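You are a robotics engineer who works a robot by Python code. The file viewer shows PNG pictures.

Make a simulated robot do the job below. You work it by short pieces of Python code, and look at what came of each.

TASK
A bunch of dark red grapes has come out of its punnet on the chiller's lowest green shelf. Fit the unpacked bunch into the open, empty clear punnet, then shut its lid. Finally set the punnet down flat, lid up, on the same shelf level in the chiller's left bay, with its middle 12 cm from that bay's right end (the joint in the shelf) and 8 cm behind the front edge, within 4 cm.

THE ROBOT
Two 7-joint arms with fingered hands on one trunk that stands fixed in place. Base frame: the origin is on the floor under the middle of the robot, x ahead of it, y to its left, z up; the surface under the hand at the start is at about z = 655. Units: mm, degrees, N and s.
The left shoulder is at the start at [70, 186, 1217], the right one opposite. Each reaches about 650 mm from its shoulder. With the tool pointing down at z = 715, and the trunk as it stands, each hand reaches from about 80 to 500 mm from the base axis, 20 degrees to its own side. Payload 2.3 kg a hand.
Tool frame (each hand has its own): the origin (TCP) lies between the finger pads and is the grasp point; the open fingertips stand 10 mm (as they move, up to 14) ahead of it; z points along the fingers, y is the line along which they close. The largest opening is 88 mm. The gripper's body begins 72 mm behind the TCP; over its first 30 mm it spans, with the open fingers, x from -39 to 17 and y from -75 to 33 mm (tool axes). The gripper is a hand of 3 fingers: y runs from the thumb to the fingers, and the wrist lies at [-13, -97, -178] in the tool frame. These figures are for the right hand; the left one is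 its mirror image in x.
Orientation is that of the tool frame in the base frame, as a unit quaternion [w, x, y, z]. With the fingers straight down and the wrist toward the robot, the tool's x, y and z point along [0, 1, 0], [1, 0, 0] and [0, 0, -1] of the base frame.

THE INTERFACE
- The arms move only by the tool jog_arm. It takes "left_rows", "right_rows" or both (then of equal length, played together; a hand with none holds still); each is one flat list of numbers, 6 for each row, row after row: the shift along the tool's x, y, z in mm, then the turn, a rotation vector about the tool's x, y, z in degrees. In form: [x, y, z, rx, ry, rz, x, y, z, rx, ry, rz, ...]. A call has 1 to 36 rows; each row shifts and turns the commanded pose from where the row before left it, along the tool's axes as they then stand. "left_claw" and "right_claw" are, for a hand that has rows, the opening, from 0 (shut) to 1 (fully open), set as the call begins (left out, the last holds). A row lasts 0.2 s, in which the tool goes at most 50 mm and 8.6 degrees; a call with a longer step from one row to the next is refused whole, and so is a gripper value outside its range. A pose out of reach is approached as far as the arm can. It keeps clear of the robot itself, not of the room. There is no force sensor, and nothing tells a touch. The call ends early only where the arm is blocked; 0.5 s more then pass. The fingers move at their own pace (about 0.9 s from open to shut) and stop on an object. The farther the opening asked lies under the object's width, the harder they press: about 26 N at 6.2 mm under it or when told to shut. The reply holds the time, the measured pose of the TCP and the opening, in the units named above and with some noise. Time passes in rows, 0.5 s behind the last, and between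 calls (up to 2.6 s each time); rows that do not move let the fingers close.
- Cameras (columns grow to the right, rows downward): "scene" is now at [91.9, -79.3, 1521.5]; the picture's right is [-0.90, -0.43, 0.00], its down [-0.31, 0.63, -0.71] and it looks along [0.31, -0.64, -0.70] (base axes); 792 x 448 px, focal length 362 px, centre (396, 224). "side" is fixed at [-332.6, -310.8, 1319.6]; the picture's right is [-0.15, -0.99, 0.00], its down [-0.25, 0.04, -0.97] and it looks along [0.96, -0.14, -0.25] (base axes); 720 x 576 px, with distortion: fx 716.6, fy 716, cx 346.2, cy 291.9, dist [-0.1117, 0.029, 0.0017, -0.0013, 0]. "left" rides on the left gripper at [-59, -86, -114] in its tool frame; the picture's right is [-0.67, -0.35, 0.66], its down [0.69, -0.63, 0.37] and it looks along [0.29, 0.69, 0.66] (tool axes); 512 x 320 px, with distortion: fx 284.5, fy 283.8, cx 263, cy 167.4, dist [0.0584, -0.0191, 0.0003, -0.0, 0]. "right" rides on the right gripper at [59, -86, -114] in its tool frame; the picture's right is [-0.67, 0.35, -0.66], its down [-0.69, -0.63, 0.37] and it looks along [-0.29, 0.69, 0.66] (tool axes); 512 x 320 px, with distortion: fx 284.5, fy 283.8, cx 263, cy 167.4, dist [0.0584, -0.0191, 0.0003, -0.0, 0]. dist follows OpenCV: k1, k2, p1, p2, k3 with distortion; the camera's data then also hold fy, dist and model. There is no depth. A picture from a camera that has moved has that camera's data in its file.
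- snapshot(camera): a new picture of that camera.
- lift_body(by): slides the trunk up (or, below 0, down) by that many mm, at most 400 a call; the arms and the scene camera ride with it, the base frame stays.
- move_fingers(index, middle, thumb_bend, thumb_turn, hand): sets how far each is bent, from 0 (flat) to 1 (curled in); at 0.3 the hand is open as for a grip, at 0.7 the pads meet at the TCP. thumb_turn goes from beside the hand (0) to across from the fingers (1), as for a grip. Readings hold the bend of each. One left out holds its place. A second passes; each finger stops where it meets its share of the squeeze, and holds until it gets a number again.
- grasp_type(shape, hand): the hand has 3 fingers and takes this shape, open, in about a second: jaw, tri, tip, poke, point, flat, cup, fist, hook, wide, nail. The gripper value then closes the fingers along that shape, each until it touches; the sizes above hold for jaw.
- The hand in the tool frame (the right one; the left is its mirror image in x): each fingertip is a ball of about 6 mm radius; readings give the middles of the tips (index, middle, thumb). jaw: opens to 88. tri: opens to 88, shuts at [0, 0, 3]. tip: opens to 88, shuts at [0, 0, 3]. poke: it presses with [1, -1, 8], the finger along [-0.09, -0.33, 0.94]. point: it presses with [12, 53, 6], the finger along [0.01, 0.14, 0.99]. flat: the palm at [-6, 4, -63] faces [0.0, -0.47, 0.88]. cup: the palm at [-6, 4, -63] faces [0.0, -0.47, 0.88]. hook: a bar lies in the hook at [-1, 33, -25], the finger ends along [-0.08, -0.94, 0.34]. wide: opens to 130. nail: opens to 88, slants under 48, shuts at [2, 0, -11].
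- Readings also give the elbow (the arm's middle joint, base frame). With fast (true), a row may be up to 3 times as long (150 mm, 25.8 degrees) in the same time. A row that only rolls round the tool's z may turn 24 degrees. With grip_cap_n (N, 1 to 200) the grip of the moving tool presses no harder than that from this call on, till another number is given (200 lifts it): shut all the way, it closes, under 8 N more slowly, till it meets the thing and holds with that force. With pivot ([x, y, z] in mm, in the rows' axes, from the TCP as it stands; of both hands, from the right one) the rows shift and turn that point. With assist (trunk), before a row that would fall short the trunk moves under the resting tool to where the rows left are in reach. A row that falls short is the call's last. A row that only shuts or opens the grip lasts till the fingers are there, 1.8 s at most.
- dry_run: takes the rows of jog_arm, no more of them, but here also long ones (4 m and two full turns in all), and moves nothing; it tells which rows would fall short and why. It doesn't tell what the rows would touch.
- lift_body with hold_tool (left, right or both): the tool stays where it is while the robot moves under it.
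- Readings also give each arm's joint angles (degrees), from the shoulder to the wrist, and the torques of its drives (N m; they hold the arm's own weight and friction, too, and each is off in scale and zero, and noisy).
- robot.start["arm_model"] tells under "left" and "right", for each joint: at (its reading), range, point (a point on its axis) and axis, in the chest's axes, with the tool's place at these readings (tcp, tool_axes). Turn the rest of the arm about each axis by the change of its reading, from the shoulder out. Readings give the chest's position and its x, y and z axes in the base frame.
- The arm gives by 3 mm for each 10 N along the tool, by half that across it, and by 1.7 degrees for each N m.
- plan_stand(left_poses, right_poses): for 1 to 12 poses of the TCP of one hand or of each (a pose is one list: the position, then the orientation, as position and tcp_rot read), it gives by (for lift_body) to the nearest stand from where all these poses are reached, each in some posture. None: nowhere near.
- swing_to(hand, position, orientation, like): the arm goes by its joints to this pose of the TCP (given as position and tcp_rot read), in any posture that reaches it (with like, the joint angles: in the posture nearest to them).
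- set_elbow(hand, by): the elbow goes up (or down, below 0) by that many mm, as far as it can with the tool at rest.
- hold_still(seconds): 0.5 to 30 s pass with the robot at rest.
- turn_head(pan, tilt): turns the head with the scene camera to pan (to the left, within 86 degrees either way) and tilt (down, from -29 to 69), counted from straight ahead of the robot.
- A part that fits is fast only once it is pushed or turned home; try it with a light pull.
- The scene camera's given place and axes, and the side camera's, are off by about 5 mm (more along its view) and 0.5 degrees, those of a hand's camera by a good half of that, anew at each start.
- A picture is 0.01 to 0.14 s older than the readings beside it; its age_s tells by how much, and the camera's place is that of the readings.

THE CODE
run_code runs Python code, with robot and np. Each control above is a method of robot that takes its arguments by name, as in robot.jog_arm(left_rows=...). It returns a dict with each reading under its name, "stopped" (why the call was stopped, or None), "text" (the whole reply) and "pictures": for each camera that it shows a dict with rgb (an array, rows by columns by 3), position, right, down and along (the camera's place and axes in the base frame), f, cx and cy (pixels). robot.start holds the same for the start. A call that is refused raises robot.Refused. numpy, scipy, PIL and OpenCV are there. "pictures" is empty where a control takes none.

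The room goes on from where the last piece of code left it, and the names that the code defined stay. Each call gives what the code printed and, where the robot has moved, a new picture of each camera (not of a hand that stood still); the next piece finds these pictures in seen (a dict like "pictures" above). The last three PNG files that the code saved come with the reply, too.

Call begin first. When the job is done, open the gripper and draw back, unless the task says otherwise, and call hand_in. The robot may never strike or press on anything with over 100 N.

Request:
begin()

```text
The code runs in /workdir/runs/start0.
t: 0.0
left_position: [398.3, -52.5, 1215.9]
left_tcp_rot: [-0.001, 0.708, 0.707, -0.001]
left_gripper_width: 87.5
left_shape: jaw
left_bend: [0.3, 0.3, 0.3, 0.97]
left_fingertips: [[-5.1, 48.6, 1.7], [9.0, 50.4, 4.1], [0.4, -50.6, 0.6]]
left_joint angles: [144.5, -1.7, 69.2, 81.6, 111.2, 72.5, -103.1]
left_joint torques: [4.52, 2.02, 1.95, -1.57, -0.35, -0.17, 0.05]
left_elbow: [209.2, 154.9, 1397.4]
right_position: [271.7, -365.8, 1176.3]
right_tcp_rot: [0.0, 0.707, 0.707, 0.001]
right_gripper_width: 87.5
right_shape: jaw
right_bend: [0.3, 0.3, 0.3, 0.97]
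right_fingertips: [[4.9, 49.1, 1.9], [-9.1, 49.6, 2.7], [0.8, -50.0, 1.0]]
right_joint angles: [163.2, -6.9, -75.1, 121.5, -118.0, 64.9, 76.6]
right_joint torques: [1.64, -1.6, -1.1, -1.87, 0.21, 0.15, 0.0]
right_elbow: [141.2, -179.2, 1434.2]
trunk travel left (down, up): [-775.0, 65.0]
chest position: [4.3, -1.9, 1217.5]
chest axes: [[1.0, 0.0002, -0.0034], [-0.0002, 1.0, 0.0022], [0.0034, -0.0022, 1.0]]
head pan, tilt: [-64.2, 44.4]
at 0 s; pictures: scene, right, left, side
```

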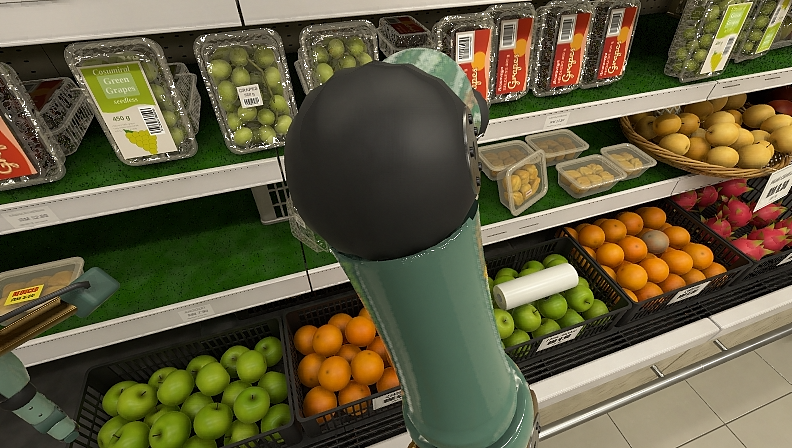

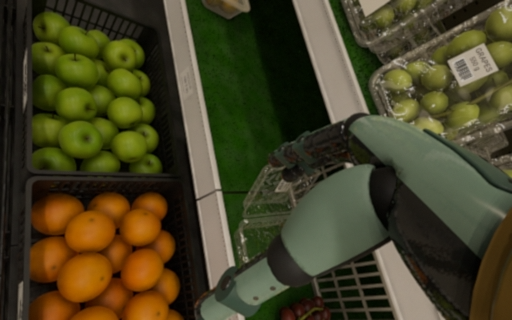

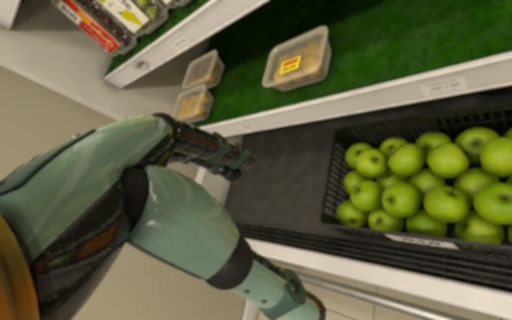

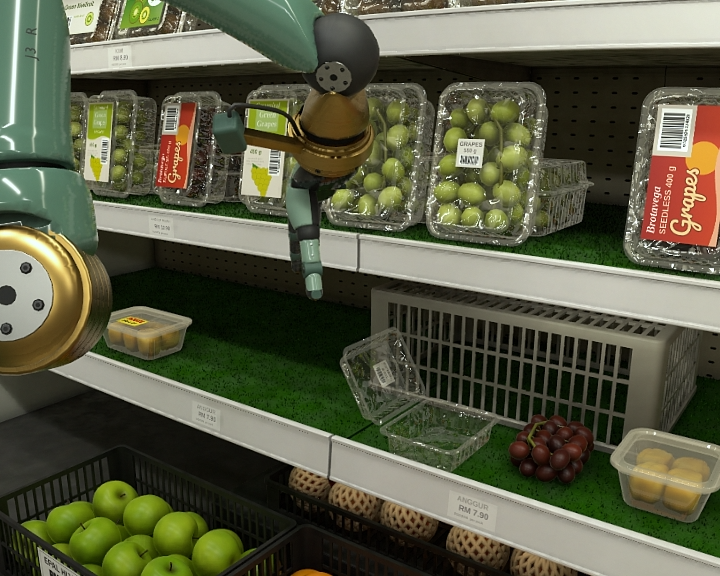

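```python
import numpy as np, cv2, json
from PIL import Image
s=robot.start
print(s.keys())
for k,v in s.items():
    if k not in('pictures','text'): print(k,v)
for c,p in s['pictures'].items():
    print(c,{k:v for k,v in p.items() if k!='rgb'})
im=s['pictures']['side']['rgb']
Image.fromarray(im[280:540,300:720]).resize((1260,780),Image.LANCZOS).save('a.png')
```

```text
dict_keys(['stopped', 'text', 't', 'left_position', 'left_tcp_rot', 'left_gripper_width', 'left_shape', 'left_bend', 'left_fingertips', 'left_joint angles', 'left_joint torques', 'left_elbow', 'right_position', 'right_tcp_rot', 'right_gripper_width', 'right_shape', 'right_bend', 'right_fingertips', 'right_joint angles', 'right_joint torques', 'right_elbow', 'trunk travel left (down, up)', 'chest position', 'chest axes', 'head pan, tilt', 'pictures', 'arm_model'])
stopped None
t 0.0
left_position [398.3, -52.5, 1215.9]
left_tcp_rot [-0.001, 0.708, 0.707, -0.001]
left_gripper_width 87.5
left_shape jaw
left_bend [0.3, 0.3, 0.3, 0.97]
left_fingertips [[-5.1, 48.6, 1.7], [9.0, 50.4, 4.1], [0.4, -50.6, 0.6]]
left_joint angles [144.5, -1.7, 69.2, 81.6, 111.2, 72.5, -103.1]
left_joint torques [4.52, 2.02, 1.95, -1.57, -0.35, -0.17, 0.05]
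left_elbow [209.2, 154.9, 1397.4]
right_position [271.7, -365.8, 1176.3]
right_tcp_rot [0.0, 0.707, 0.707, 0.001]
right_gripper_width 87.5
right_shape jaw
right_bend [0.3, 0.3, 0.3, 0.97]
right_fingertips [[4.9, 49.1, 1.9], [-9.1, 49.6, 2.7], [0.8, -50.0, 1.0]]
right_joint angles [163.2, -6.9, -75.1, 121.5, -118.0, 64.9, 76.6]
right_joint torques [1.64, -1.6, -1.1, -1.87, 0.21, 0.15, 0.0]
right_elbow [141.2, -179.2, 1434.2]
trunk travel left (down, up) [-775.0, 65.0]
chest position [4.3, -1.9, 1217.5]
chest axes [[1.0, 0.0002, -0.0034], [-0.0002, 1.0, 0.0022], [0.0034, -0.0022, 1.0]]
head pan, tilt [-64.2, 44.4]
arm_model {'left': {'at': [144.47, -1.71, 69.2, 81.61, 111.23, 72.49, -103.11], 'range': [[-66.0, 170.0], [-23.0, 147.0], [-147.0, 147.0], [2.0, 144.0], [-164.0, 164.0], [-115.0, 115.0], [-172.0, 172.0]], 'point': [[65.9, 134.9, -0.4], [65.9, 188.6, -0.5], [105.5, 186.7, 55.5], [204.4, 160.7, 180.9], [240.7, 100.4, 193.2], [291.7, -33.0, 178.1], [325.0, -33.2, 134.4]], 'axis': [[0.0, -1.0, 0.0022], [-0.8158, 0.0013, 0.5783], [-0.5781, 0.0281, -0.8155], [0.7688, 0.3538, -0.5327], [-0.355, 0.929, 0.1047], [0.7742, 0.2294, 0.5898], [-0.6065, 0.0025, 0.7951]], 'slides': [False, False, False, False, False, False, False], 'tcp': [389.6, -46.3, 0.9], 'tool_axes': [[-0.0006, 1.0, -0.0036], [1.0, 0.0006, 0.0058], [0.0058, -0.0036, -1.0]]}, 'right': {'at': [163.24, -6.89, -75.12, 121.45, -118.03, 64.87, 76.56], 'range': [[-66.0, 170.0], [-23.0, 147.0], [-147.0, 147.0], [2.0, 144.0], [-164.0, 164.0], [-115.0, 115.0], [-172.0, 172.0]], 'point': [[65.9, -129.5, 0.2], [65.9, -183.3, 0.3], [85.3, -174.9, 65.6], [137.1, -177.4, 218.9], [152.1, -246.2, 206.8], [165.1, -372.9, 140.5], [198.5, -373.0, 96.7]], 'axis': [[0.0, -1.0, 0.0022], [0.9585, -0.0006, -0.2852], [0.2831, 0.1221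, 0.9513], [0.9175, 0.2543, -0.3057], [0.0905, -0.8821, -0.4623], [0.773, -0.2305, 0.5911], [0.607, -0.0027, -0.7947]], 'slides': [False, False, False, False, False, False, False], 'tcp': [263.1, -360.8, -36.8], 'tool_axes': [[0.0, 1.0, -0.0034], [1.0, 0.0, 0.0064], [0.0064, -0.0034, -1.0]]}}
scene {'position': array([  91.9,  -79.3, 1521.5]), 'right': array([-0.9005, -0.4348,  0.0021]), 'down': array([-0.3069,  0.6321, -0.7115]), 'along': array([ 0.3081, -0.6414, -0.7027]), 'f': 362.3, 'cx': 396.0, 'cy': 224.0, 'age_s': 0.11}
right {'position': array([ 185.4, -306.2, 1292.3]), 'right': array([ 0.348 , -0.6697,  0.656 ]), 'down': array([-0.629 , -0.6857, -0.3663]), 'along': array([ 0.6951, -0.2851, -0.66  ]), 'f': 284.5, 'cx': 263.0, 'cy': 167.4, 'fy': 283.8, 'dist': array([ 0.0584, -0.0191,  0.0003, -0.    ,  0.    ]), 'model': 'radial', 'age_s': 0.11}
left {'position': array([ 312.2, -110.7, 1329.7]), 'right': array([-0.3493, -0.669 , -0.6561]), 'down': array([-0.6297,  0.6861, -0.3642]), 'along': array([ 0.6938,  0.2859, -0.661 ]), 'f': 284.5, 'cx': 263.0, 'cy': 167.4, 'fy': 283.8, 'dist': array([ 0.0584, -0.0191,  0.0003, -0.    ,  0.    ]), 'model': 'radial', 'age_s': 0.123}
side {'position': array([-332.6, -310.8, 1319.6]), 'right': array([-0.1484, -0.9889,  0.    ]), 'down': array([-0.2487,  0.0373, -0.9679]), 'along': array([ 0.9571, -0.1436, -0.2515]), 'f': 716.6, 'cx': 346.2, 'cy': 291.9, 'fy': 716.0, 'dist': array([-0.1117,  0.029 ,  0.0017, -0.0013,  0.    ]), 'model': 'radial', 'age_s': 0.11}
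at 0 s; pictures: a.png
```

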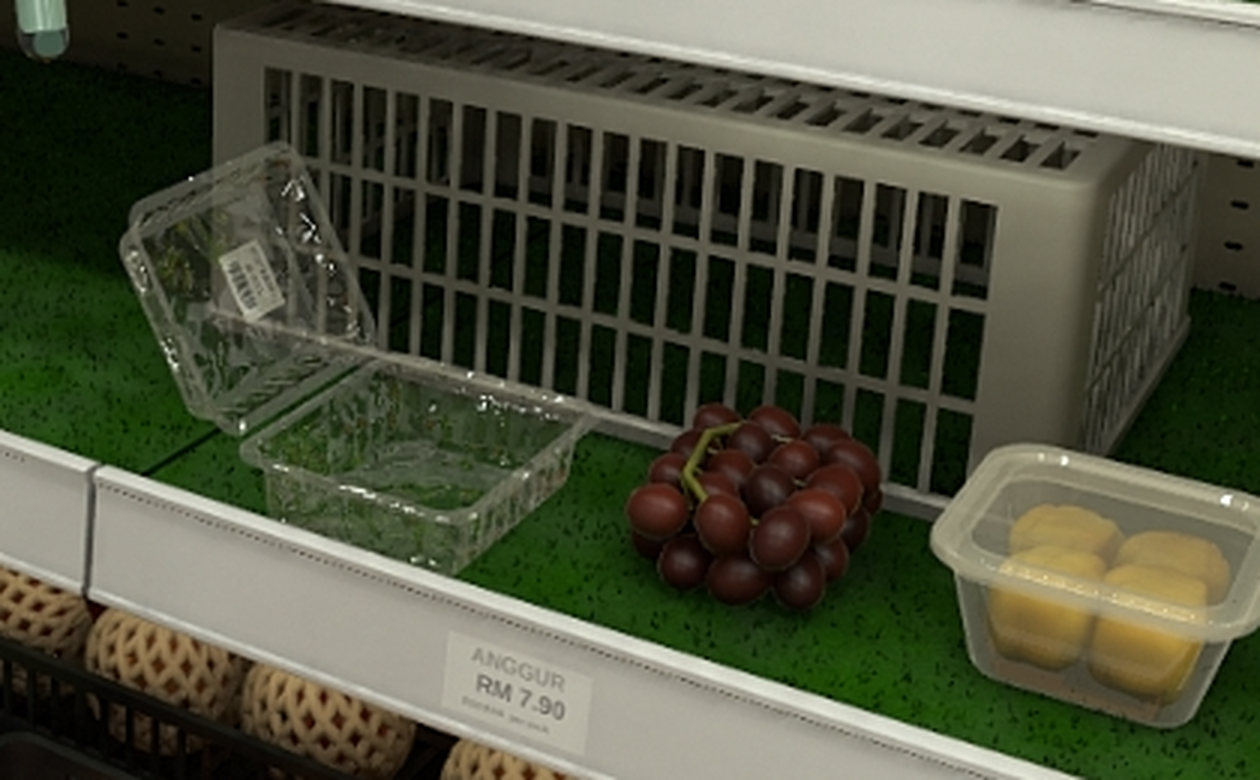

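```python
from scipy.spatial.transform import Rotation as Rot
np.set_printoptions(precision=1,suppress=True,linewidth=150)
def K(p): return np.array([[p['f'],0,p['cx']],[0,p.get('fy',p['f']),p['cy']],[0,0,1.]])
def ray(p,u,v):
    d=p.get('dist')
    d=np.zeros(5) if d is None else np.array(d,float)
    x,y=cv2.undistortPoints(np.array([[[u,v]]],float),K(p),d)[0,0]
    r=np.array(p['right'])*x+np.array(p['down'])*y+np.array(p['along'])
    return np.array(p['position'],float),r/np.linalg.norm(r)
def proj(p,P):
    P=np.atleast_2d(np.array(P,float))-p['position']
    c=np.stack([P@p['right'],P@p['down'],P@p['along']],1)
    d=p.get('dist'); d=np.zeros(5) if d is None else np.array(d,float)
    return cv2.projectPoints(c,np.zeros(3),np.zeros(3),K(p),d)[0][:,0]
def tri(*obs):
    A=np.zeros((3,3));b=np.zeros(3);rs=[]
    for p,u,v in obs:
        o,r=ray(p,u,v);M=np.eye(3)-np.outer(r,r);A+=M;b+=M@o;rs.append((o,M))
    X=np.linalg.solve(A,b)
    return X,[round(float(np.linalg.norm(M@(X-o))),1) for o,M in rs]
def onz(p,u,v,z):
    o,r=ray(p,u,v);return o+r*(z-o[2])/r[2]
def crop(p,x0,y0,x1,y1,k=3,name='a.png',g=1.0,grid=True):
    im=p['rgb'][y0:y1,x0:x1]
    im=(255*(im/255.)**g).astype(np.uint8)
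    im=np.array(Image.fromarray(im).resize(((x1-x0)*k,(y1-y0)*k),Image.BICUBIC))
    if grid:
        st=20 if (x1-x0)<330 else 50
        for x in range((x0//st+1)*st,x1,st):
            X=int((x-x0+.5)*k);cv2.line(im,(X,0),(X,8),(255,255,0),1);cv2.putText(im,str(x),(X-12,20),0,0.38,(255,255,0),1)
        for y in range((y0//st+1)*st,y1,st):
            Y=int((y-y0+.5)*k);cv2.line(im,(0,Y),(8,Y),(255,255,0),1);cv2.putText(im,str(y),(10,Y+4),0,0.38,(255,255,0),1)
    Image.fromarray(im).save(name)
S0=s['pictures']
print('joint top',tri((S0['side'],332,436),(S0['scene'],306,271),(S0['right'],221,191)))
print('joint bot',tri((S0['side'],329,478),(S0['scene'],312,291),(S0['right'],197,199)))
print('upper joint top',tri((S0['side'],358,235),(S0['scene'],277,157)))
crop(S0['scene'],150,100,450,350,4,'a.png')
crop(S0['right'],150,100,400,320,4,'b.png',0.7)
```

```text
joint top (array([ 455.7, -414.1,  932.7]), [2.4, 0.8, 3.2])
joint bot (array([ 447.4, -406. ,  879.9]), [0.7, 1.7, 1.5])
upper joint top (array([ 491.6, -450.1, 1173.8]), [2.4, 2.4])
at 0 s; pictures: a.png, b.png
```

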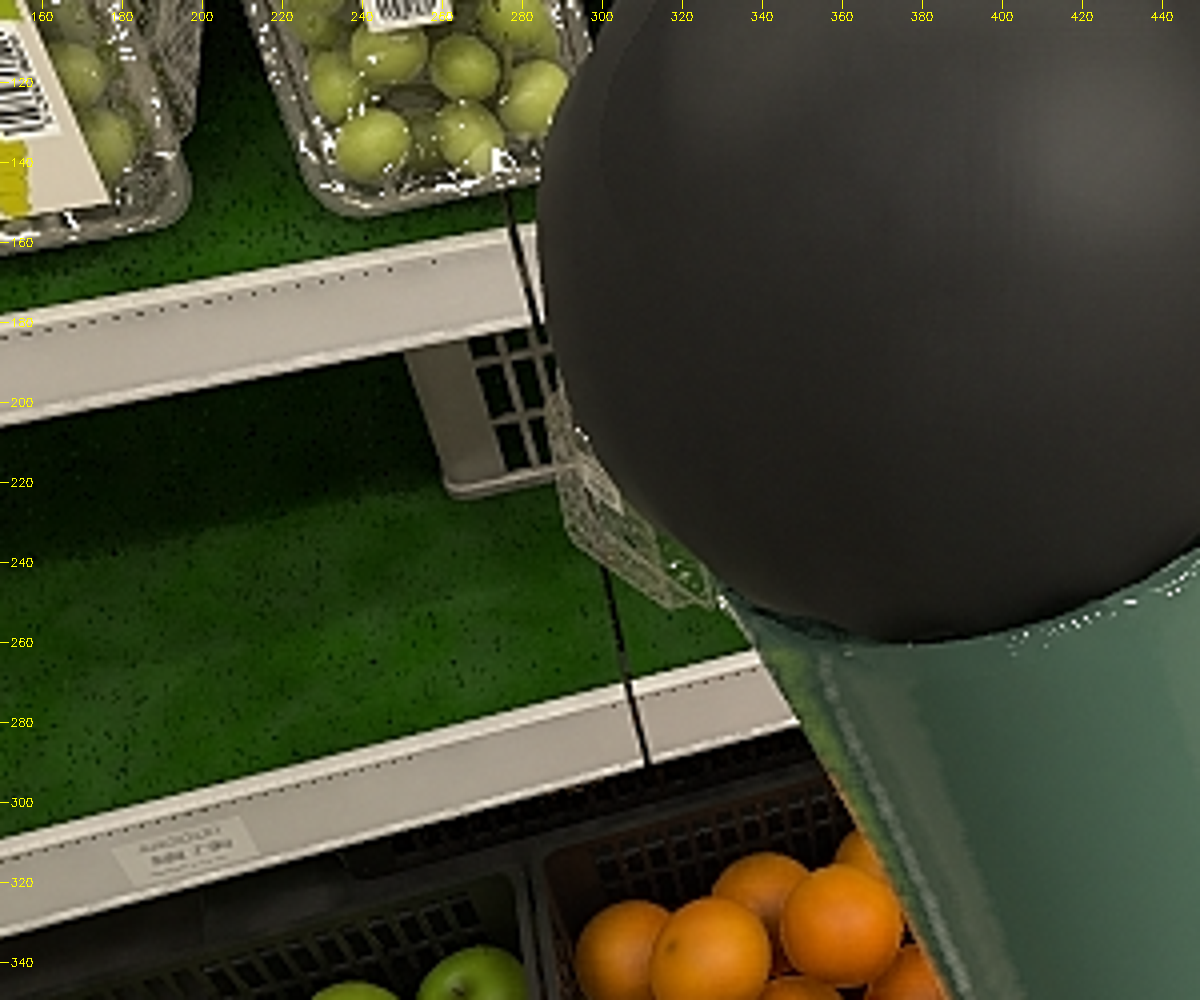

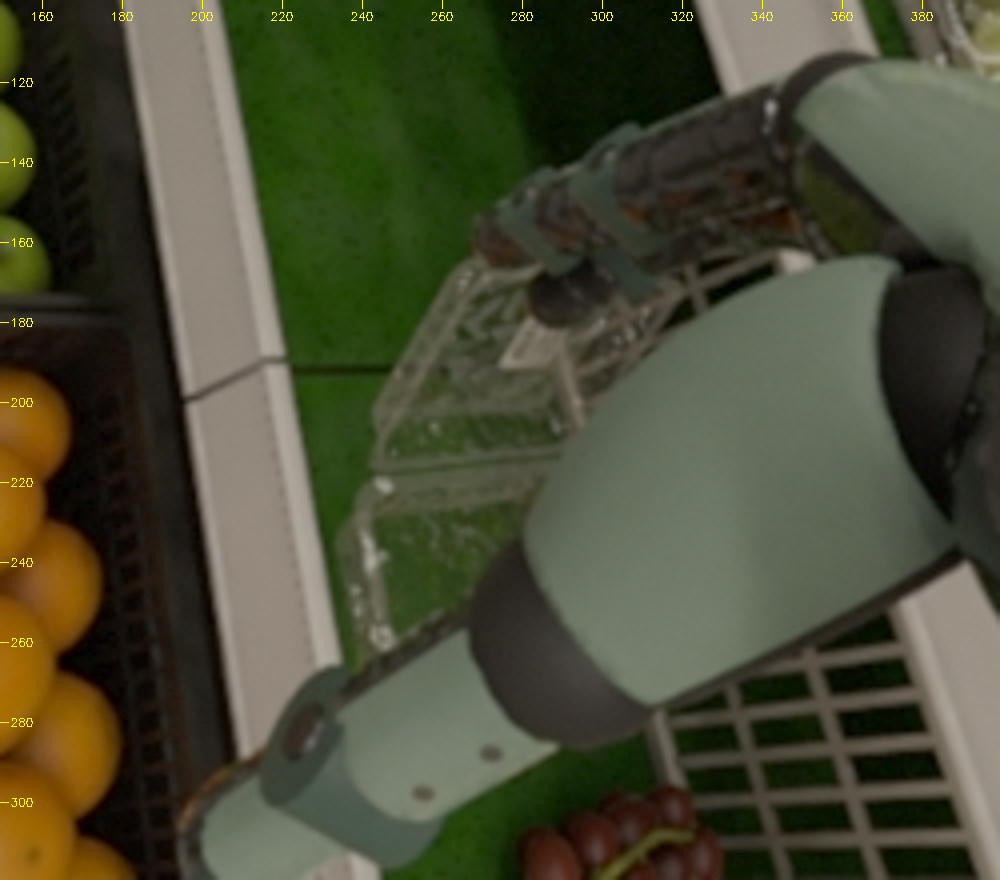

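```python
z=932
for c,u,v in [('side',332,436),('side',90,352),('side',719,562),('side',500,493),('scene',306,271),('scene',150,308),('scene',500,224),('scene',680,180),('scene',30,341)]:
    print(c,u,v,onz(S0[c],u,v,z))
print('upper')
for c,u,v in [('side',358,235),('side',100,202),('side',719,283),('scene',277,157),('scene',150,180),('scene',600,104)]:
    print(c,u,v,onz(S0[c],u,v,1174))
print('grapes',tri((S0['side'],535,427),(S0['right'],312,310)))
for n,u,v in [('crate bl',363,384),('crate br',615,452),('grapes',550,478),('punnet fr',451,471),('punnet fl',392,453),('box',692,521),('box l',621,503)]:
    print(n,onz(S0['side'],u,v,925))
print(onz(S0['scene'],262,224,925))
crop(S0['side'],300,300,520,500,5,'a.png',0.8)
```

```text
side 332 436 [ 456.4 -411.8  932. ]
side 90 352 [817.2 -57.7 932. ]
side 719 562 [ 144.  -719.9  932. ]
side 500 493 [ 295.7 -567.   932. ]
scene 306 271 [ 456.5 -413.8  932. ]
scene 150 308 [ 667.4 -214.7  932. ]
scene 500 224 [ 133.6 -722.6  932. ]
scene 680 180 [ -253.9 -1095.    932. ]
scene 30 341 [797.5 -78.1 932. ]
upper
side 358 235 [ 480.5 -446.7 1174. ]
side 100 202 [ 851.3  -87.6 1174. ]
side 719 283 [ 204.8 -723.1 1174. ]
scene 277 157 [ 493.4 -453.3 1174. ]
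scene 150 180 [ 630.2 -317.2 1174. ]
scene 600 104 [  19.3 -896.5 1174. ]
grapes (array([ 387.2, -642.3,  959.2]), [0.5, 0.5])
crate bl [ 634.1 -480.8  925. ]
crate br [ 372.1 -740.5  925. ]
grapes [ 327.8 -637.6  925. ]
punnet fr [ 362.  -533.9  925. ]
punnet fl [ 415.1 -477.6  925. ]
box [ 219.1 -743.1  925. ]
box l [ 264.7 -689.4  925. ]
[ 635.6 -486.8  925. ]
at 0 s; pictures: a.png
```

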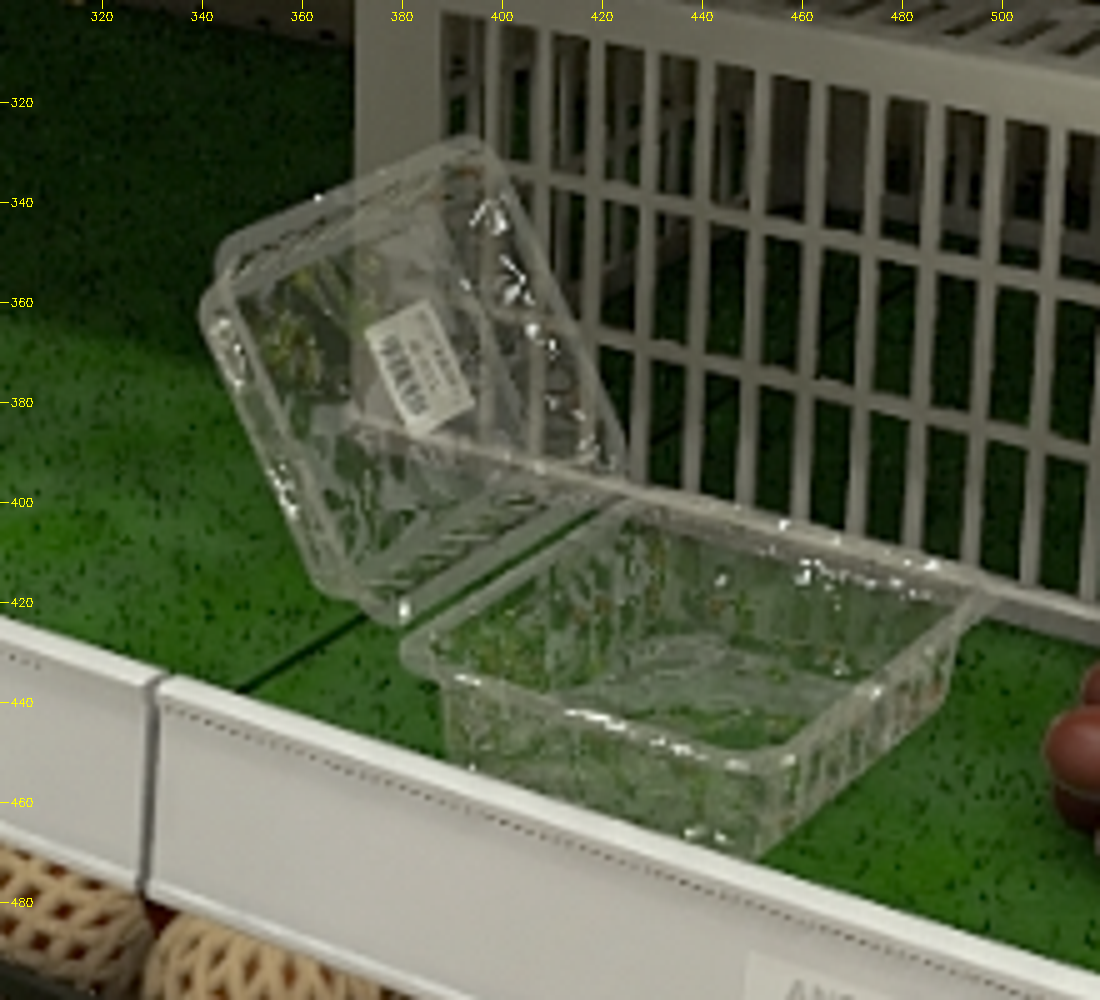

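```python
yaw=np.radians(-45.8)
RS=Rot.from_euler('z',yaw).as_matrix(); OS=np.array([456.,-413.,0])
def toS(P): return (np.array(P,float)-OS)@RS
def toB(P): return np.array(P,float)@RS.T+OS
def q2R(q): return Rot.from_quat([q[1],q[2],q[3],q[0]]).as_matrix()
def R2q(R):
    q=Rot.from_matrix(R).as_quat();return [float(q[3]),float(q[0]),float(q[1]),float(q[2])]
AM=s['arm_model']
def fk(q,chestz,hand='right'):
    m=AM[hand];R=np.eye(3);t=np.zeros(3);pts=[];axs=[]
    for i in range(7):
        p=np.array(m['point'][i]);a=np.array(m['axis'][i]);a=a/np.linalg.norm(a)
        pts.append(R@p+t);axs.append(R@a)
        Ri=Rot.from_rotvec(a*np.radians(q[i]-m['at'][i])).as_matrix()
        t=R@(p-Ri@p)+t;R=R@Ri
    C=np.array(s['chest axes']).T;c=np.array([4.3,-1.9,chestz])
    P=C@(R@np.array(m['tcp'])+t)+c
    RT=C@R@np.array(m['tool_axes']).T
    return P,RT,np.array(pts)@C.T+c,np.array(axs)@C.T
P,RT,pts,axs=fk(s['right_joint angles'],1217.5)
print(P,RT,pts,sep='\n'); print(toS(pts))
print([np.linalg.norm(pts[i+1]-pts[i]) for i in range(6)], (pts-P)@RT)
print(toS(s['left_position']),toS(s['right_position']))
from scipy.optimize import least_squares
rng=np.array(AM['right']['range'])
def ik(P,R,cz,q0,w=0.02):
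    def f(q):
        p,r,_,_=fk(q,cz)
        return np.r_[p-P,np.degrees(Rot.from_matrix(r@R.T).as_rotvec())*3,w*(q-q0)]
    q0=np.clip(np.array(q0,float),rng[:,0]+1,rng[:,1]-1)
    r=least_squares(f,q0,bounds=(rng[:,0]+.5,rng[:,1]-.5))
    return r.x,np.linalg.norm(r.fun[:6])
def ori(pitch,yawd=0,roll=0):
    # shelf frame. pitch = fingers below horizontal; roll 0: thumb under/near, fingers over/far; roll +90: thumb left, fingers right
    R0=np.array([[0,0,1.],[1,0,0],[0,1,0]])  # cols: x=+Y, y=+Z, z=+X
    return Rot.from_euler('z',yawd,degrees=True).as_matrix()@Rot.from_euler('y',pitch,degrees=True).as_matrix()@R0@Rot.from_euler('z',roll,degrees=True).as_matrix()
print(ori(90),ori(45,0,90),sep='\n')
rs=np.random.RandomState(0)
for roll in (0,90,-90):
  for cz in (1217,1120,1020):
    out=[]
    for k in range(8):
        q,e=ik(toB([110,-209,960]),RS@ori(45,0,roll),cz,rs.uniform(rng[:,0],rng[:,1])*0.7,0.005)
        if e<1: out.append((q,toS(fk(q,cz)[2][3])))
    print(roll,cz,len(out))
    for o in out[:4]: print('   ',*o)
```

```text
[ 267.4 -362.2 1178.8]
[[ 0.  1.  0.]
 [ 1. -0.  0.]
 [ 0.  0. -1.]]
[[  70.2 -131.4 1217.2]
 [  70.2 -185.2 1217.2]
 [  89.9 -176.9 1282.4]
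 [ 142.3 -179.7 1435.5]
 [ 157.3 -248.5 1423.1]
 [ 170.1 -375.  1356.4]
 [ 203.3 -374.9 1312.5]]
[[-470.8  -80.2 1217.2]
 [-432.3 -117.7 1217.2]
 [-424.5  -97.9 1282.4]
 [-385.9  -62.2 1435.5]
 [-326.2  -99.4 1423.1]
 [-226.6 -178.5 1356.4]
 [-203.5 -154.6 1312.5]]
[np.float64(53.80022427776378), np.float64(68.63730996653842), np.float64(161.83569429091418), np.float64(71.44853100277874), np.float64(143.5888101345539), np.float64(55.082263152596724)] [[ 230.8 -197.1  -38.8]
 [ 177.  -197.1  -38.8]
 [ 185.3 -177.3 -104. ]
 [ 182.6 -124.4 -257. ]
 [ 113.8 -109.5 -244.6]
 [ -12.7  -96.9 -177.9]
 [ -12.7  -63.7 -133.9]]
[-298.7  210.  1215.9] [-162.3  -99.2 1176.3]
[[ 0.  1.  0.]
 [ 1.  0.  0.]
 [ 0.  0. -1.]]
[[ 0.7  0.   0.7]
 [ 0.  -1.   0. ]
 [ 0.7  0.  -0.7]]
0 1217 8
    [ 73.   71.9  37.4  53.  -34.1  44.9  -1.4] [-226.8 -212.1 1174.5]
    [ 74.   40.8 -35.1  53.    6.9  53.3  42.2] [-211.2 -119.2 1153.3]
    [  23.7   28.8 -114.5   53.    62.7   23.   104.8] [-280.8 -146.1 1046. ]
    [ 55.1  75.7  67.7  53.1 138.7 -40.8 170.7] [-236.4 -226.9 1165.5]
0 1120 7
    [117.3  47.3 -40.4  74.9 -16.5  52.8  27.5] [-209.5 -144.2 1170.4]
    [  40.2   25.1 -106.3   75.  -154.5  -45.2  -55.8] [-255.8 -104.2  972.9]
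    [ 90.6  95.1  61.9  74.9 -27.3  29.3 -47.8] [-267.5 -277.9 1108.9]
    [ 48.3  23.5 -99.2  74.9  22.4  48.5 114. ] [-245.7  -86.5  988.9]
0 1020 7
    [  0.4 118.2 137.3  81.7 163.5 -26.9 151.8] [-271.  -251.7 1114.2]
    [  80.9  101.6   96.1   81.7   15.1   26.4 -100.4] [-284.  -293.5 1025.9]
    [ 40.5 105.  123.5  81.7   4.7  24.6 -76.5] [-282.  -287.3 1059. ]
    [133.   34.5 -59.4  81.7 -25.8  45.9  43.1] [-231.6 -120.5 1132.1]
90 1217 6
    [ 64.5  60.3  89.1  38.1  38.   59.4 -21.3] [-214.1 -162.2 1159. ]
    [ 86.9  36.7 -23.7  38.2 129.7  29.7 -16.8] [-205.8  -91.7 1186. ]
    [  48.4   28.8 -129.7   38.2  -65.3   50.3  -64.5] [-235.2  -95.4 1100.3]
    [ 73.5  25.4 -67.3  38.2  32.5 -26.9 126.5] [-217.9  -65.4 1152.1]
90 1120 6
    [  49.4   33.8 -146.5   56.2  -44.7   71.   -78.5] [-227.9 -105.1 1015.1]
    [ 98.3  21.5 -63.2  56.2  18.6 -23.7 115.9] [-215.7  -42.8 1139. ]
    [106.2  26.4 -49.2  56.2 -19.8 -23.8 139.4] [-213.2  -60.6 1160.2]
    [114.   34.3 -32.6  56.2 122.9  30.8 -21.4] [-211.1  -89.7 1176.2]
90 1020 4
    [ 103.1   18.1  -87.    55.  -129.7   40.2  -89.7] [-222.6  -35.5 1066.1]
    [ 95.9  18.4 -98.6  55.1  67.9 -46.6  84.8] [-219.6  -33.8 1044.6]
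    [  94.9   18.6 -100.2   55.  -109.8   47.5  -95.7] [-219.2  -34.1 1041.5]
    [  69.9   33.7 -146.5   55.   -55.3   76.3  -91.5] [-209.1  -85.2  974.7]
-90 1217 0
-90 1120 0
-90 1020 0
at 0 s; pictures: none, as the robot has not moved
```

```python
last=dict(s)
def upd(r):
    global last
    last=r
    return r
def cur():
    return toS(last['right_position']), RS.T@q2R(last['right_tcp_rot'])
def show(r=None):
    r=r or last
    P,R=toS(r['right_position']), RS.T@q2R(r['right_tcp_rot'])
    print('t',r['t'],'stop',r['stopped'],'S',P,'z',np.round(R[:,2],2).tolist(),'y',np.round(R[:,1],2).tolist(),'w',r['right_gripper_width'],'bend',r['right_bend'])
    print('  q',r['right_joint angles'],'tq',r['right_joint torques'],'elbow',toS(r['right_elbow']),'cz',r['chest position'][2])
Pt=[-130,-220,1060];Rt=ori(70,0,0)
for q0 in ([40,25,-106,75,22,48,114],[70,60,0,100,0,50,0],[40,25,-106,75,-154,-45,-55]):
    q,e=ik(toB(Pt),RS@Rt,1217.5,q0);print(q,e,toS(fk(q,1217.5)[2][3]))
```

```text
[ 22.8  15.4 -93.8 141.1  19.3 114.5 146.3] 0.02890699559887524 [-313.8 -114.8 1020.1]
[125.7  23.4 -79.4 141.1 -43.1  84.5  43.8] 0.02821101772238299 [-236.7  -76.8 1331.1]
[  22.8   15.4  -93.8  141.1 -160.6 -114.5  -33.6] 0.020394812278267078 [-314. -115. 1020.]
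at 0 s; pictures: none, as the robot has not moved
```

```python
for Pt,Rt in (([-70,-200,1040],ori(45,0,90)),([-70,-260,1060],ori(45,0,90)),([100,-95,975],ori(45,0,90)),([100,-95,975],ori(45,20,90)),([85,120,965],ori(45,40,90)),([85,120,965],ori(45,0,0))):
  for cz in (1217,1130):
    for q0 in ([64,60,89,38,38,59,-21],[114,34,-33,56,123,31,-21]):
        q,e=ik(toB(Pt),RS@Rt,cz,q0);print(Pt,cz,q,round(e,1),toS(fk(q,cz)[2][3]))
```

```text
[-70, -200, 1040] 1217 [ 66.7 100.5  93.3 127.7  34.6 103.6   2.3] 0.0 [-279.7 -289.6 1225.5]
[-70, -200, 1040] 1217 [148.2  34.4 -30.8 127.7  55.1  57.4  45.9] 0.0 [-254.1 -133.8 1361.2]
[-70, -200, 1040] 1130 [ 71.1 104.  113.7 129.5  44.5 114.5 -14.5] 0.0 [-290.2 -297.5 1149.8]
[-70, -200, 1040] 1130 [161.6  13.2 -40.7 129.5  72.9  39.7  27. ] 0.1 [-324.5 -102.8 1332.3]
[-70, -260, 1060] 1217 [ 65.9 116.   94.2 127.8  34.7  90.5  -5.9] 0.0 [-327.7 -319.7 1250.7]
[-70, -260, 1060] 1217 [164.6  38.6 -49.6 127.8  44.2  52.8  39.1] 0.1 [-279.1 -184.4 1374.7]
[-70, -260, 1060] 1130 [ 73.6 118.8 113.3 127.4  46.3 101.9 -25.4] 0.0 [-340.7 -325.8 1164.4]
[-70, -260, 1060] 1130 [169.5  15.5 -55.7 127.3  63.3  32.4  21.8] 0.1 [-339.  -135.8 1339.1]
[100, -95, 975] 1217 [ 71.5  44.5  88.4  35.   35.9  73.4 -18.9] 0.0 [-210.6  -96.3 1159.3]
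[100, -95, 975] 1217 [ 88.9  23.  -20.2  35.  132.4  45.5 -15.6] 0.0 [-218.7  -36.5 1191. ]
[100, -95, 975] 1130 [ 83.9  53.4  90.2  51.1  34.4  86.9 -26. ] 0.0 [-203.  -125.9 1113.5]
[100, -95, 975] 1130 [109.6  20.8 -24.5  51.1 129.1  46.  -19.7] 0.0 [-224.5  -33.3 1180.6]
[100, -95, 975] 1217 [ 68.8  63.8  88.5  63.4  29.3  63.3 -21. ] 0.0 [-213.4 -172.6 1172.3]
[100, -95, 975] 1217 [ 92.5  12.9 -46.8  63.4 129.5   5.5  -2.8] 0.0 [-230.7   -7.2 1210.4]
[100, -95, 975] 1130 [ 80.2  70.4  94.   73.3  32.4  74.7 -34.2] 0.0 [-215.4 -192.8 1114.5]
[100, -95, 975] 1130 [115.2  15.2 -40.9  73.3 118.5  11.5 -11.7] 0.0 [-236.8  -23.7 1206.2]
[85, 120, 965] 1217 [ 72.7  25.1  85.5  26.3  32.8  49.7 -34.2] 0.0 [-233.6  -22.8 1150.3]
[85, 120, 965] 1217 [ 84.    9.  -17.2  26.3 127.5  29.  -28.5] 0.0 [-247.4   11.4 1171.4]
[85, 120, 965] 1130 [ 84.   36.2  88.1  48.2  34.7  65.1 -39.6] 0.0 [-211.3  -57.6 1108.4]
[85, 120, 965] 1130 [106.    7.3 -16.4  48.2 122.2  27.7 -29.2] 0.0 [-251.1   17.8 1171. ]
[85, 120, 965] 1217 [ 69.3  20.9  61.6  26.1   7.1  51.2 -54. ] 0.0 [-245.8  -16.1 1128.4]
[85, 120, 965] 1217 [ 72.1   0.8 -45.9  26.1  99.2  33.5 -34.5] 0.0 [-269.9   20.9 1131.3]
[85, 120, 965] 1130 [ 85.6  36.2  65.8  57.4   9.2  64.2 -66.7] 0.0 [-211.1  -59.7 1105.1]
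[85, 120, 965] 1130 [ 95.1  -7.8 -41.4  57.4  75.6  28.6 -17.1] 0.0 [-283.8   57.8 1132.9]
at 0 s; pictures: none, as the robot has not moved
```

```python
qa=np.array(s['right_joint angles'])
for Pt,Rt in (([-70,-200,1040],ori(45,0,90)),([-90,-260,1040],ori(45,0,90)),([-80,-220,1060],ori(55,10,90))):
    qb,e=ik(toB(Pt),RS@Rt,1217.5,[64,60,89,38,38,59,-21]);print(qb,e)
    for t in np.linspace(0,1,9):
        P,R,pts,_=fk(qa+(qb-qa)*t,1217.5);print('  ',toS(P),toS(pts[5]),toS(pts[3]))
```

```text
[ 66.7 100.4  93.2 127.6  34.6 103.5   2.4] 0.019141434556750297
   [-167.9  -99.8 1178.8] [-226.6 -178.5 1356.4] [-385.9  -62.2 1435.5]
   [-178.2   10.5 1110.7] [-182.5 -129.8 1257.3] [-316.4  -62.3 1407.9]
   [-201.3   96.2 1082. ] [-188.7  -88.6 1165. ] [-261.5  -70.8 1363.9]
   [-194.9  144.7 1082.5] [-220.6  -55.5 1103.2] [-224.9  -90.5 1312.7]
   [-150.7  145.1 1083.2] [-250.2  -31.7 1076.2] [-207.1 -121.7 1263.8]
   [ -92.9   94.  1066.7] [-259.5  -21.5 1075.3] [-206.8 -162.4 1225.4]
   [ -53.1    2.8 1040.6] [-247.1  -31.  1089.8] [-221.3 -208.4 1204. ]
   [ -47.1 -104.2 1026.1] [-223.9  -61.3 1116. ] [-247.1 -253.4 1203.7]
   [ -70. -200. 1040.] [-204.7 -103.1 1156.8] [-279.6 -289.5 1225.9]
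[ 63.7 116.7  88.7 132.2  30.7  90.2   1.5] 0.02017468956326316
   [-167.9  -99.8 1178.8] [-226.6 -178.5 1356.4] [-385.9  -62.2 1435.5]
   [-178.7    0.8 1100.8] [-183.7 -136.9 1249.8] [-310.4  -67.7 1405.7]
   [-201.5   78.  1062.1] [-193.9 -103.  1153.5] [-252.7  -83.4 1356.7]
   [-195.2  119.4 1051.6] [-228.7  -76.7 1091.3] [-218.  -111.9 1300.6]
   [-153.9  113.  1042.3] [-257.9  -59.8 1065.1] [-207.2 -152.6 1249.5]
   [-102.    54.3 1021.9] [-265.4  -58.4 1064. ] [-218.1 -201.5 1213.7]
   [ -68.6  -45.3 1001.6] [-253.4  -78.6 1078.4] [-246.3 -252.  1200.9]
   [ -66.6 -160.1 1002.9] [-235.3 -118.5 1107.8] [-285.8 -295.  1214.7]
   [ -90. -260. 1040.] [-224.7 -163.1 1156.8] [-329.8 -320.5 1253.3]
[ 67.2 113.9 100.5 130.3  43.4  92.4 -19.9] 0.017844572782076212
   [-167.9  -99.8 1178.8] [-226.6 -178.5 1356.4] [-385.9  -62.2 1435.5]
   [-175.7   10.4 1105.4] [-182.7 -131.  1250.8] [-312.2  -67.1 1406.7]
   [-195.6   95.4 1074.3] [-192.6  -89.9 1157.1] [-255.6  -81.5 1359.8]
   [-183.9  139.9 1072.4] [-225.9  -56.7 1099.9] [-220.4 -107.9 1306.1]
   [-136.4  132.1 1069.1] [-251.   -34.9 1080.7] [-207.5 -146.1 1256.5]
   [ -81.5   71.3 1050.5] [-252.4  -31.9 1087.3] [-215.  -193.1 1220.6]
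   [ -50.   -26.4 1029.1] [-234.5  -53.8 1108.9] [-239.7 -243.  1205.5]
   [ -52.3 -132.9 1027.7] [-214.3  -97.1 1144.5] [-277.  -287.4 1215.2]
   [ -80. -220. 1060.] [-207.5 -144.  1198.4] [-320.9 -316.4 1249.1]
at 0 s; pictures: none, as the robot has not moved
```

```python
r=upd(robot.swing_to(hand='right',position=toB([-90,-260,1040]).tolist(),orientation=R2q(RS@ori(45,0,90)),like=[63.7,116.7,88.7,132.2,30.7,90.2,1.5]));show()
r=upd(robot.turn_head(pan=-54,tilt=42));show()
```

```text
t 5.0 stop None S [ -90.1 -259.7 1040.7] z [0.71, -0.0, -0.71] y [-0.0, -1.0, 0.0] w 87.8 bend [0.3, 0.3, 0.3, 0.97]
  q [65.7, 117.6, 88.3, 134.3, 30.6, 92.3, 0.7] tq [0.32, 1.73, 2.57, -0.47, -0.26, 0.4, -0.04] elbow [-332.8 -322.5 1248.9] cz 1213.7
t 6.1 stop None S [ -89.9 -259.9 1040.6] z [0.71, -0.0, -0.71] y [-0.0, -1.0, 0.0] w 87.8 bend [0.3, 0.3, 0.3, 0.97]
  q [65.7, 117.6, 88.3, 134.2, 30.6, 92.2, 0.7] tq [0.02, 1.47, 2.41, -0.48, -0.31, 0.38, -0.02] elbow [-332.8 -322.5 1248.9] cz 1213.7
at 6 s; pictures: scene, right, side
```

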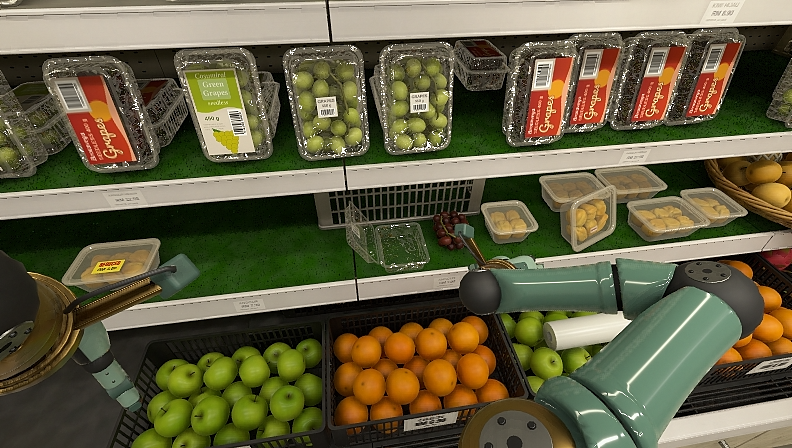

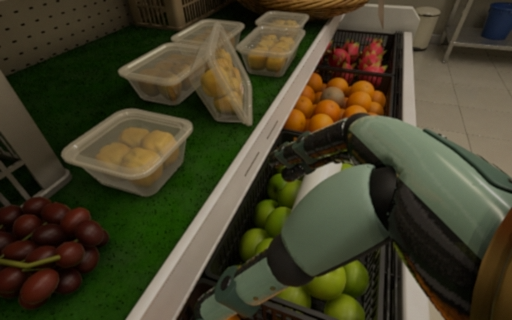

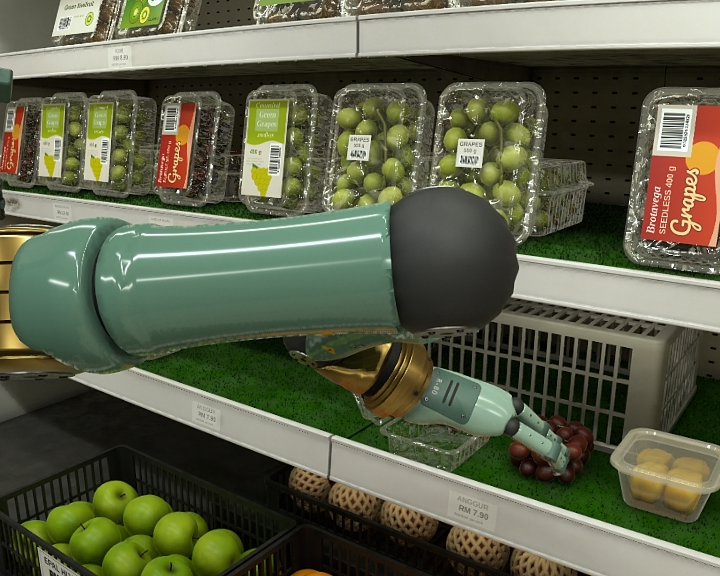

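```python
cmd=[None,None]
def sync():
    cmd[0],cmd[1]=cur()
def mkrows(wps,step=25,astep=6):
    P,R=cmd;rows=[]
    for wp in wps:
        P1=P if wp[0] is None else np.array(wp[0],float);R1=R if wp[1] is None else wp[1]
        st=wp[2] if len(wp)>2 else step
        rv=Rot.from_matrix(R.T@R1).as_rotvec()
        n=int(max(1,np.ceil(np.linalg.norm(P1-P)/st),np.ceil(np.degrees(np.linalg.norm(rv))/astep)))
        dR=Rot.from_rotvec(rv/n).as_matrix();dP=(P1-P)/n
        for i in range(n):
            rows.append(np.r_[R.T@dP,np.degrees(rv/n)]);R=R@dR
        P=P1
    return rows,P,R
def path(wps,step=25,astep=6,claw=None,cap=None,quiet=False):
    rows,P,R=mkrows(wps,step,astep)
    for i in range(0,len(rows),36):
        kw={}
        if claw is not None: kw['right_claw']=claw
        if cap is not None: kw['grip_cap_n']=cap
        r=upd(robot.jog_arm(right_rows=[float(x) for x in np.concatenate(rows[i:i+36])],**kw))
        if r['stopped']:
            print(r['text']);sync();show();return r
    cmd[0],cmd[1]=P,R
    Pm,Rm=cur()
    if not quiet: show()
    print('  err',Pm-P,np.degrees(Rot.from_matrix(Rm@R.T).as_rotvec()))
    return r
def go(P=None,R=None,**k): return path([(P,R)],**k)
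def snap(c):
    return robot.snapshot(camera=c)['pictures'][c]
def triS(*o):
    X,e=tri(*o);return toS(X),e
def onzS(p,u,v,z): return toS(onz(p,u,v,z))
def projS(p,P): return proj(p,toB(P))
V={}
V['sc1']=seen['scene'];V['r0']=seen['right']
sync()
r=go([-50,-170,1030],ori(45,0,90));V['r1']=snap('right')
r=go([-40,-60,1030],ori(45,15,90));V['r2']=snap('right')
r=go([-40,-160,1030],ori(45,25,90));V['r3']=snap('right')
Image.fromarray(np.vstack([V[k]['rgb'] for k in('r1','r2')])).resize((1024,1280),Image.BICUBIC).save('a.png')
print(r['text'])
```

```text
t 7.5 stop None S [ -51.2 -169.3 1029.4] z [0.71, 0.01, -0.71] y [0.01, -1.0, -0.0] w 87.8 bend [0.3, 0.3, 0.3, 0.97]
  q [70.3, 91.6, 91.8, 122.5, 35.0, 107.4, 2.7] tq [1.26, 1.45, 2.42, -0.15, -0.34, 0.24, 0.0] elbow [-257.6 -263.3 1210.9] cz 1214.1
  err [-1.2  0.7 -0.6] [0.2 0.1 0.3]
t 9.1 stop None S [ -40.5  -60.7 1029.6] z [0.68, 0.19, -0.71] y [0.26, -0.97, -0.0] w 87.8 bend [0.3, 0.3, 0.3, 0.97]
  q [74.0, 74.4, 91.1, 118.2, 31.5, 109.1, -2.6] tq [2.22, 1.04, 2.64, -0.02, -0.34, 0.21, 0.03] elbow [-220.2 -212.3 1189.4] cz 1214.7
  err [-0.5 -0.7 -0.4] [0.1 0.1 0.1]
t 10.4 stop None S [ -40.7 -158.9 1030.2] z [0.64, 0.3, -0.71] y [0.42, -0.91, -0.01] w 87.8 bend [0.3, 0.3, 0.3, 0.97]
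  q [70.8, 105.7, 85.5, 128.3, 22.6, 79.6, -12.0] tq [1.08, 0.81, 2.88, -0.59, -0.29, 0.29, 0.01] elbow [-297.4 -304.7 1232.9] cz 1217.7
  err [-0.7  1.1  0.2] [ 0.3  0.1 -0.3]
t: 10.4
left_position: [398.3, -52.6, 1215.9]
left_tcp_rot: [-0.001, 0.707, 0.707, 0.0]
left_gripper_width: 87.5
left_shape: jaw
left_bend: [0.3, 0.3, 0.3, 0.97]
left_fingertips: [[-5.1, 48.6, 1.7], [9.0, 50.4, 4.1], [0.4, -50.6, 0.6]]
left_joint angles: [144.2, -1.3, 69.1, 81.8, 111.0, 72.4, -103.2]
left_joint torques: [4.15, 1.5, 1.71, -1.81, -0.4, -0.17, 0.04]
left_elbow: [209.1, 159.5, 1398.4]
right_position: [313.7, -494.6, 1030.2]
right_tcp_rot: [0.067, 0.908, -0.17, 0.377]
right_gripper_width: 87.8
right_shape: jaw
right_bend: [0.3, 0.3, 0.3, 0.97]
right_fingertips: [[4.9, 49.1, 1.9], [-9.1, 49.6, 2.7], [0.8, -50.0, 1.0]]
right_joint angles: [70.8, 105.7, 85.5, 128.3, 22.6, 79.6, -12.0]
right_joint torques: [1.08, 0.81, 2.88, -0.59, -0.29, 0.29, 0.01]
right_elbow: [30.2, -412.2, 1232.9]
right joints allow a turn about the tool's z of: [310.0, -260.0]
trunk travel left (down, up): [-775.0, 65.0]
chest position: [4.0, -5.1, 1217.7]
chest axes: [[1.0, 0.0, -0.0026], [0.0, 1.0, 0.0035], [0.0026, -0.0035, 1.0]]
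head pan, tilt: [-54.0, 41.9]
at 10 s; pictures: scene, right, side, a.png
```

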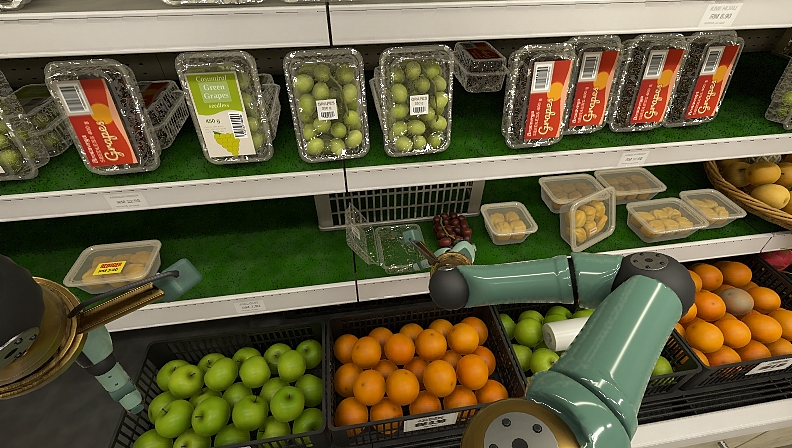

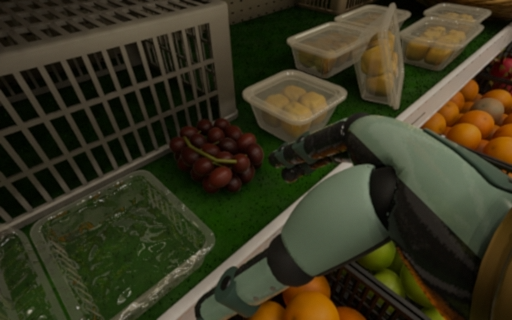

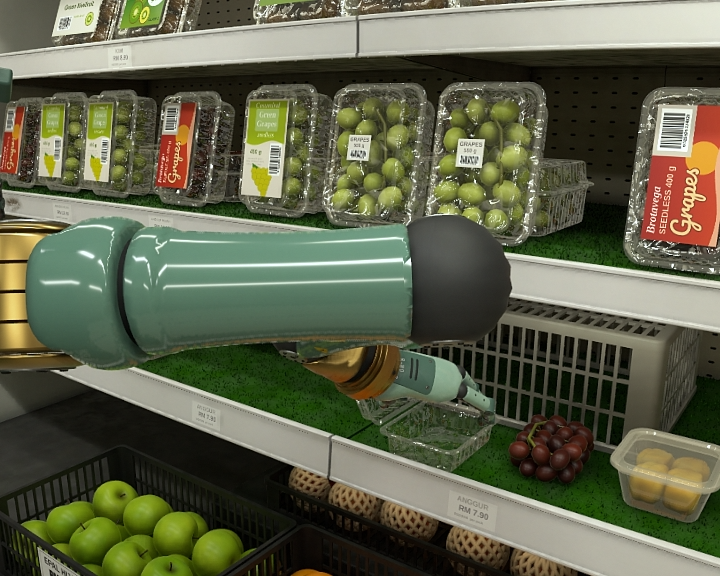

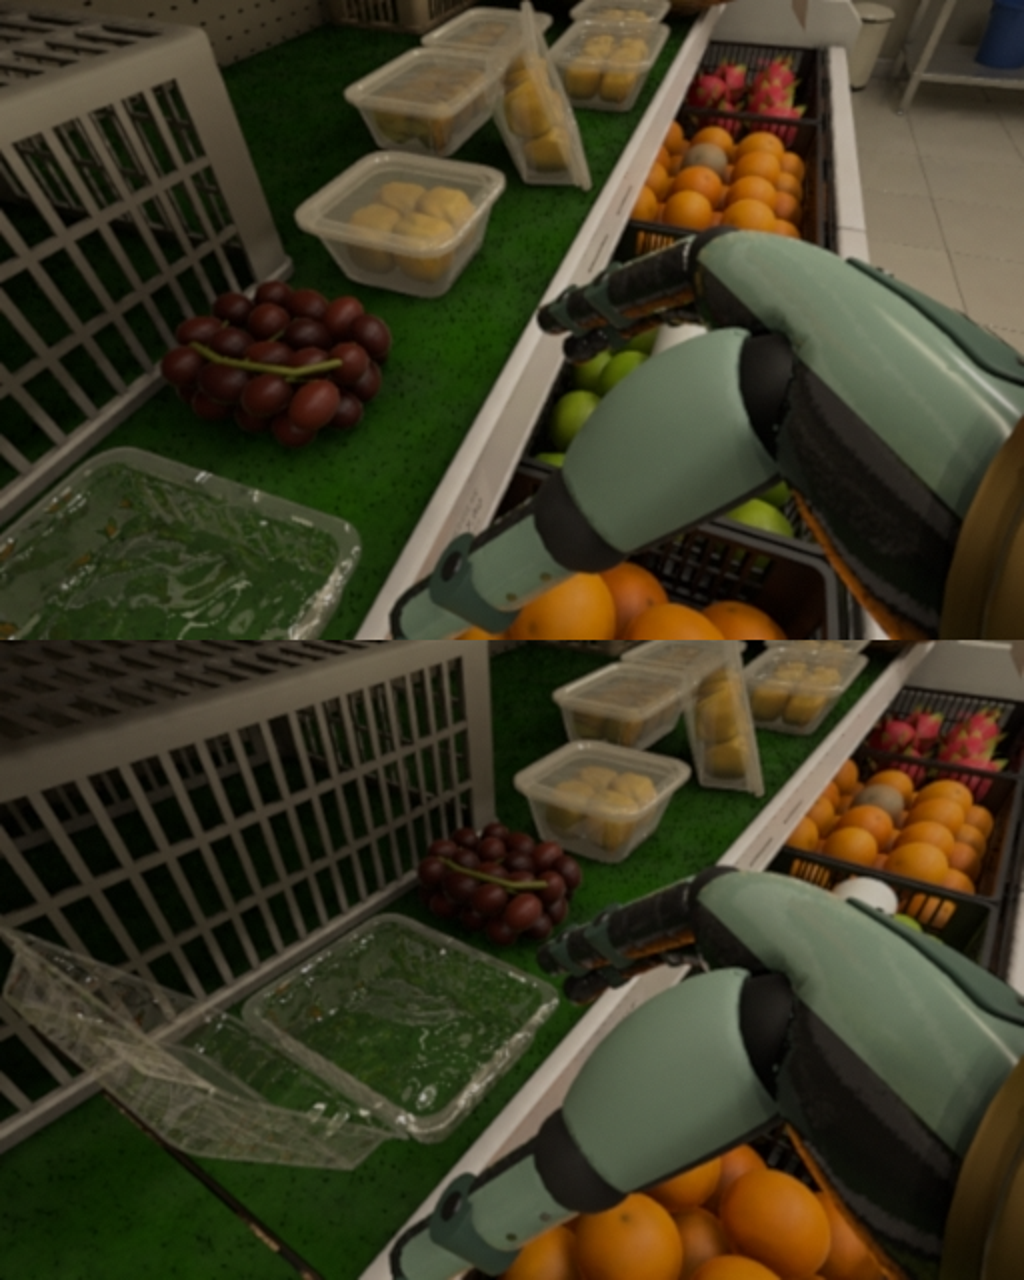

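```python
crop(V['r1'],50,110,230,250,6,'a.png',0.65)
crop(V['r3'],0,100,290,320,4,'b.png',0.65)
crop(S0['side'],490,395,610,495,9,'c.png',0.65)
```

```text
at 10 s; pictures: a.png, b.png, c.png
```

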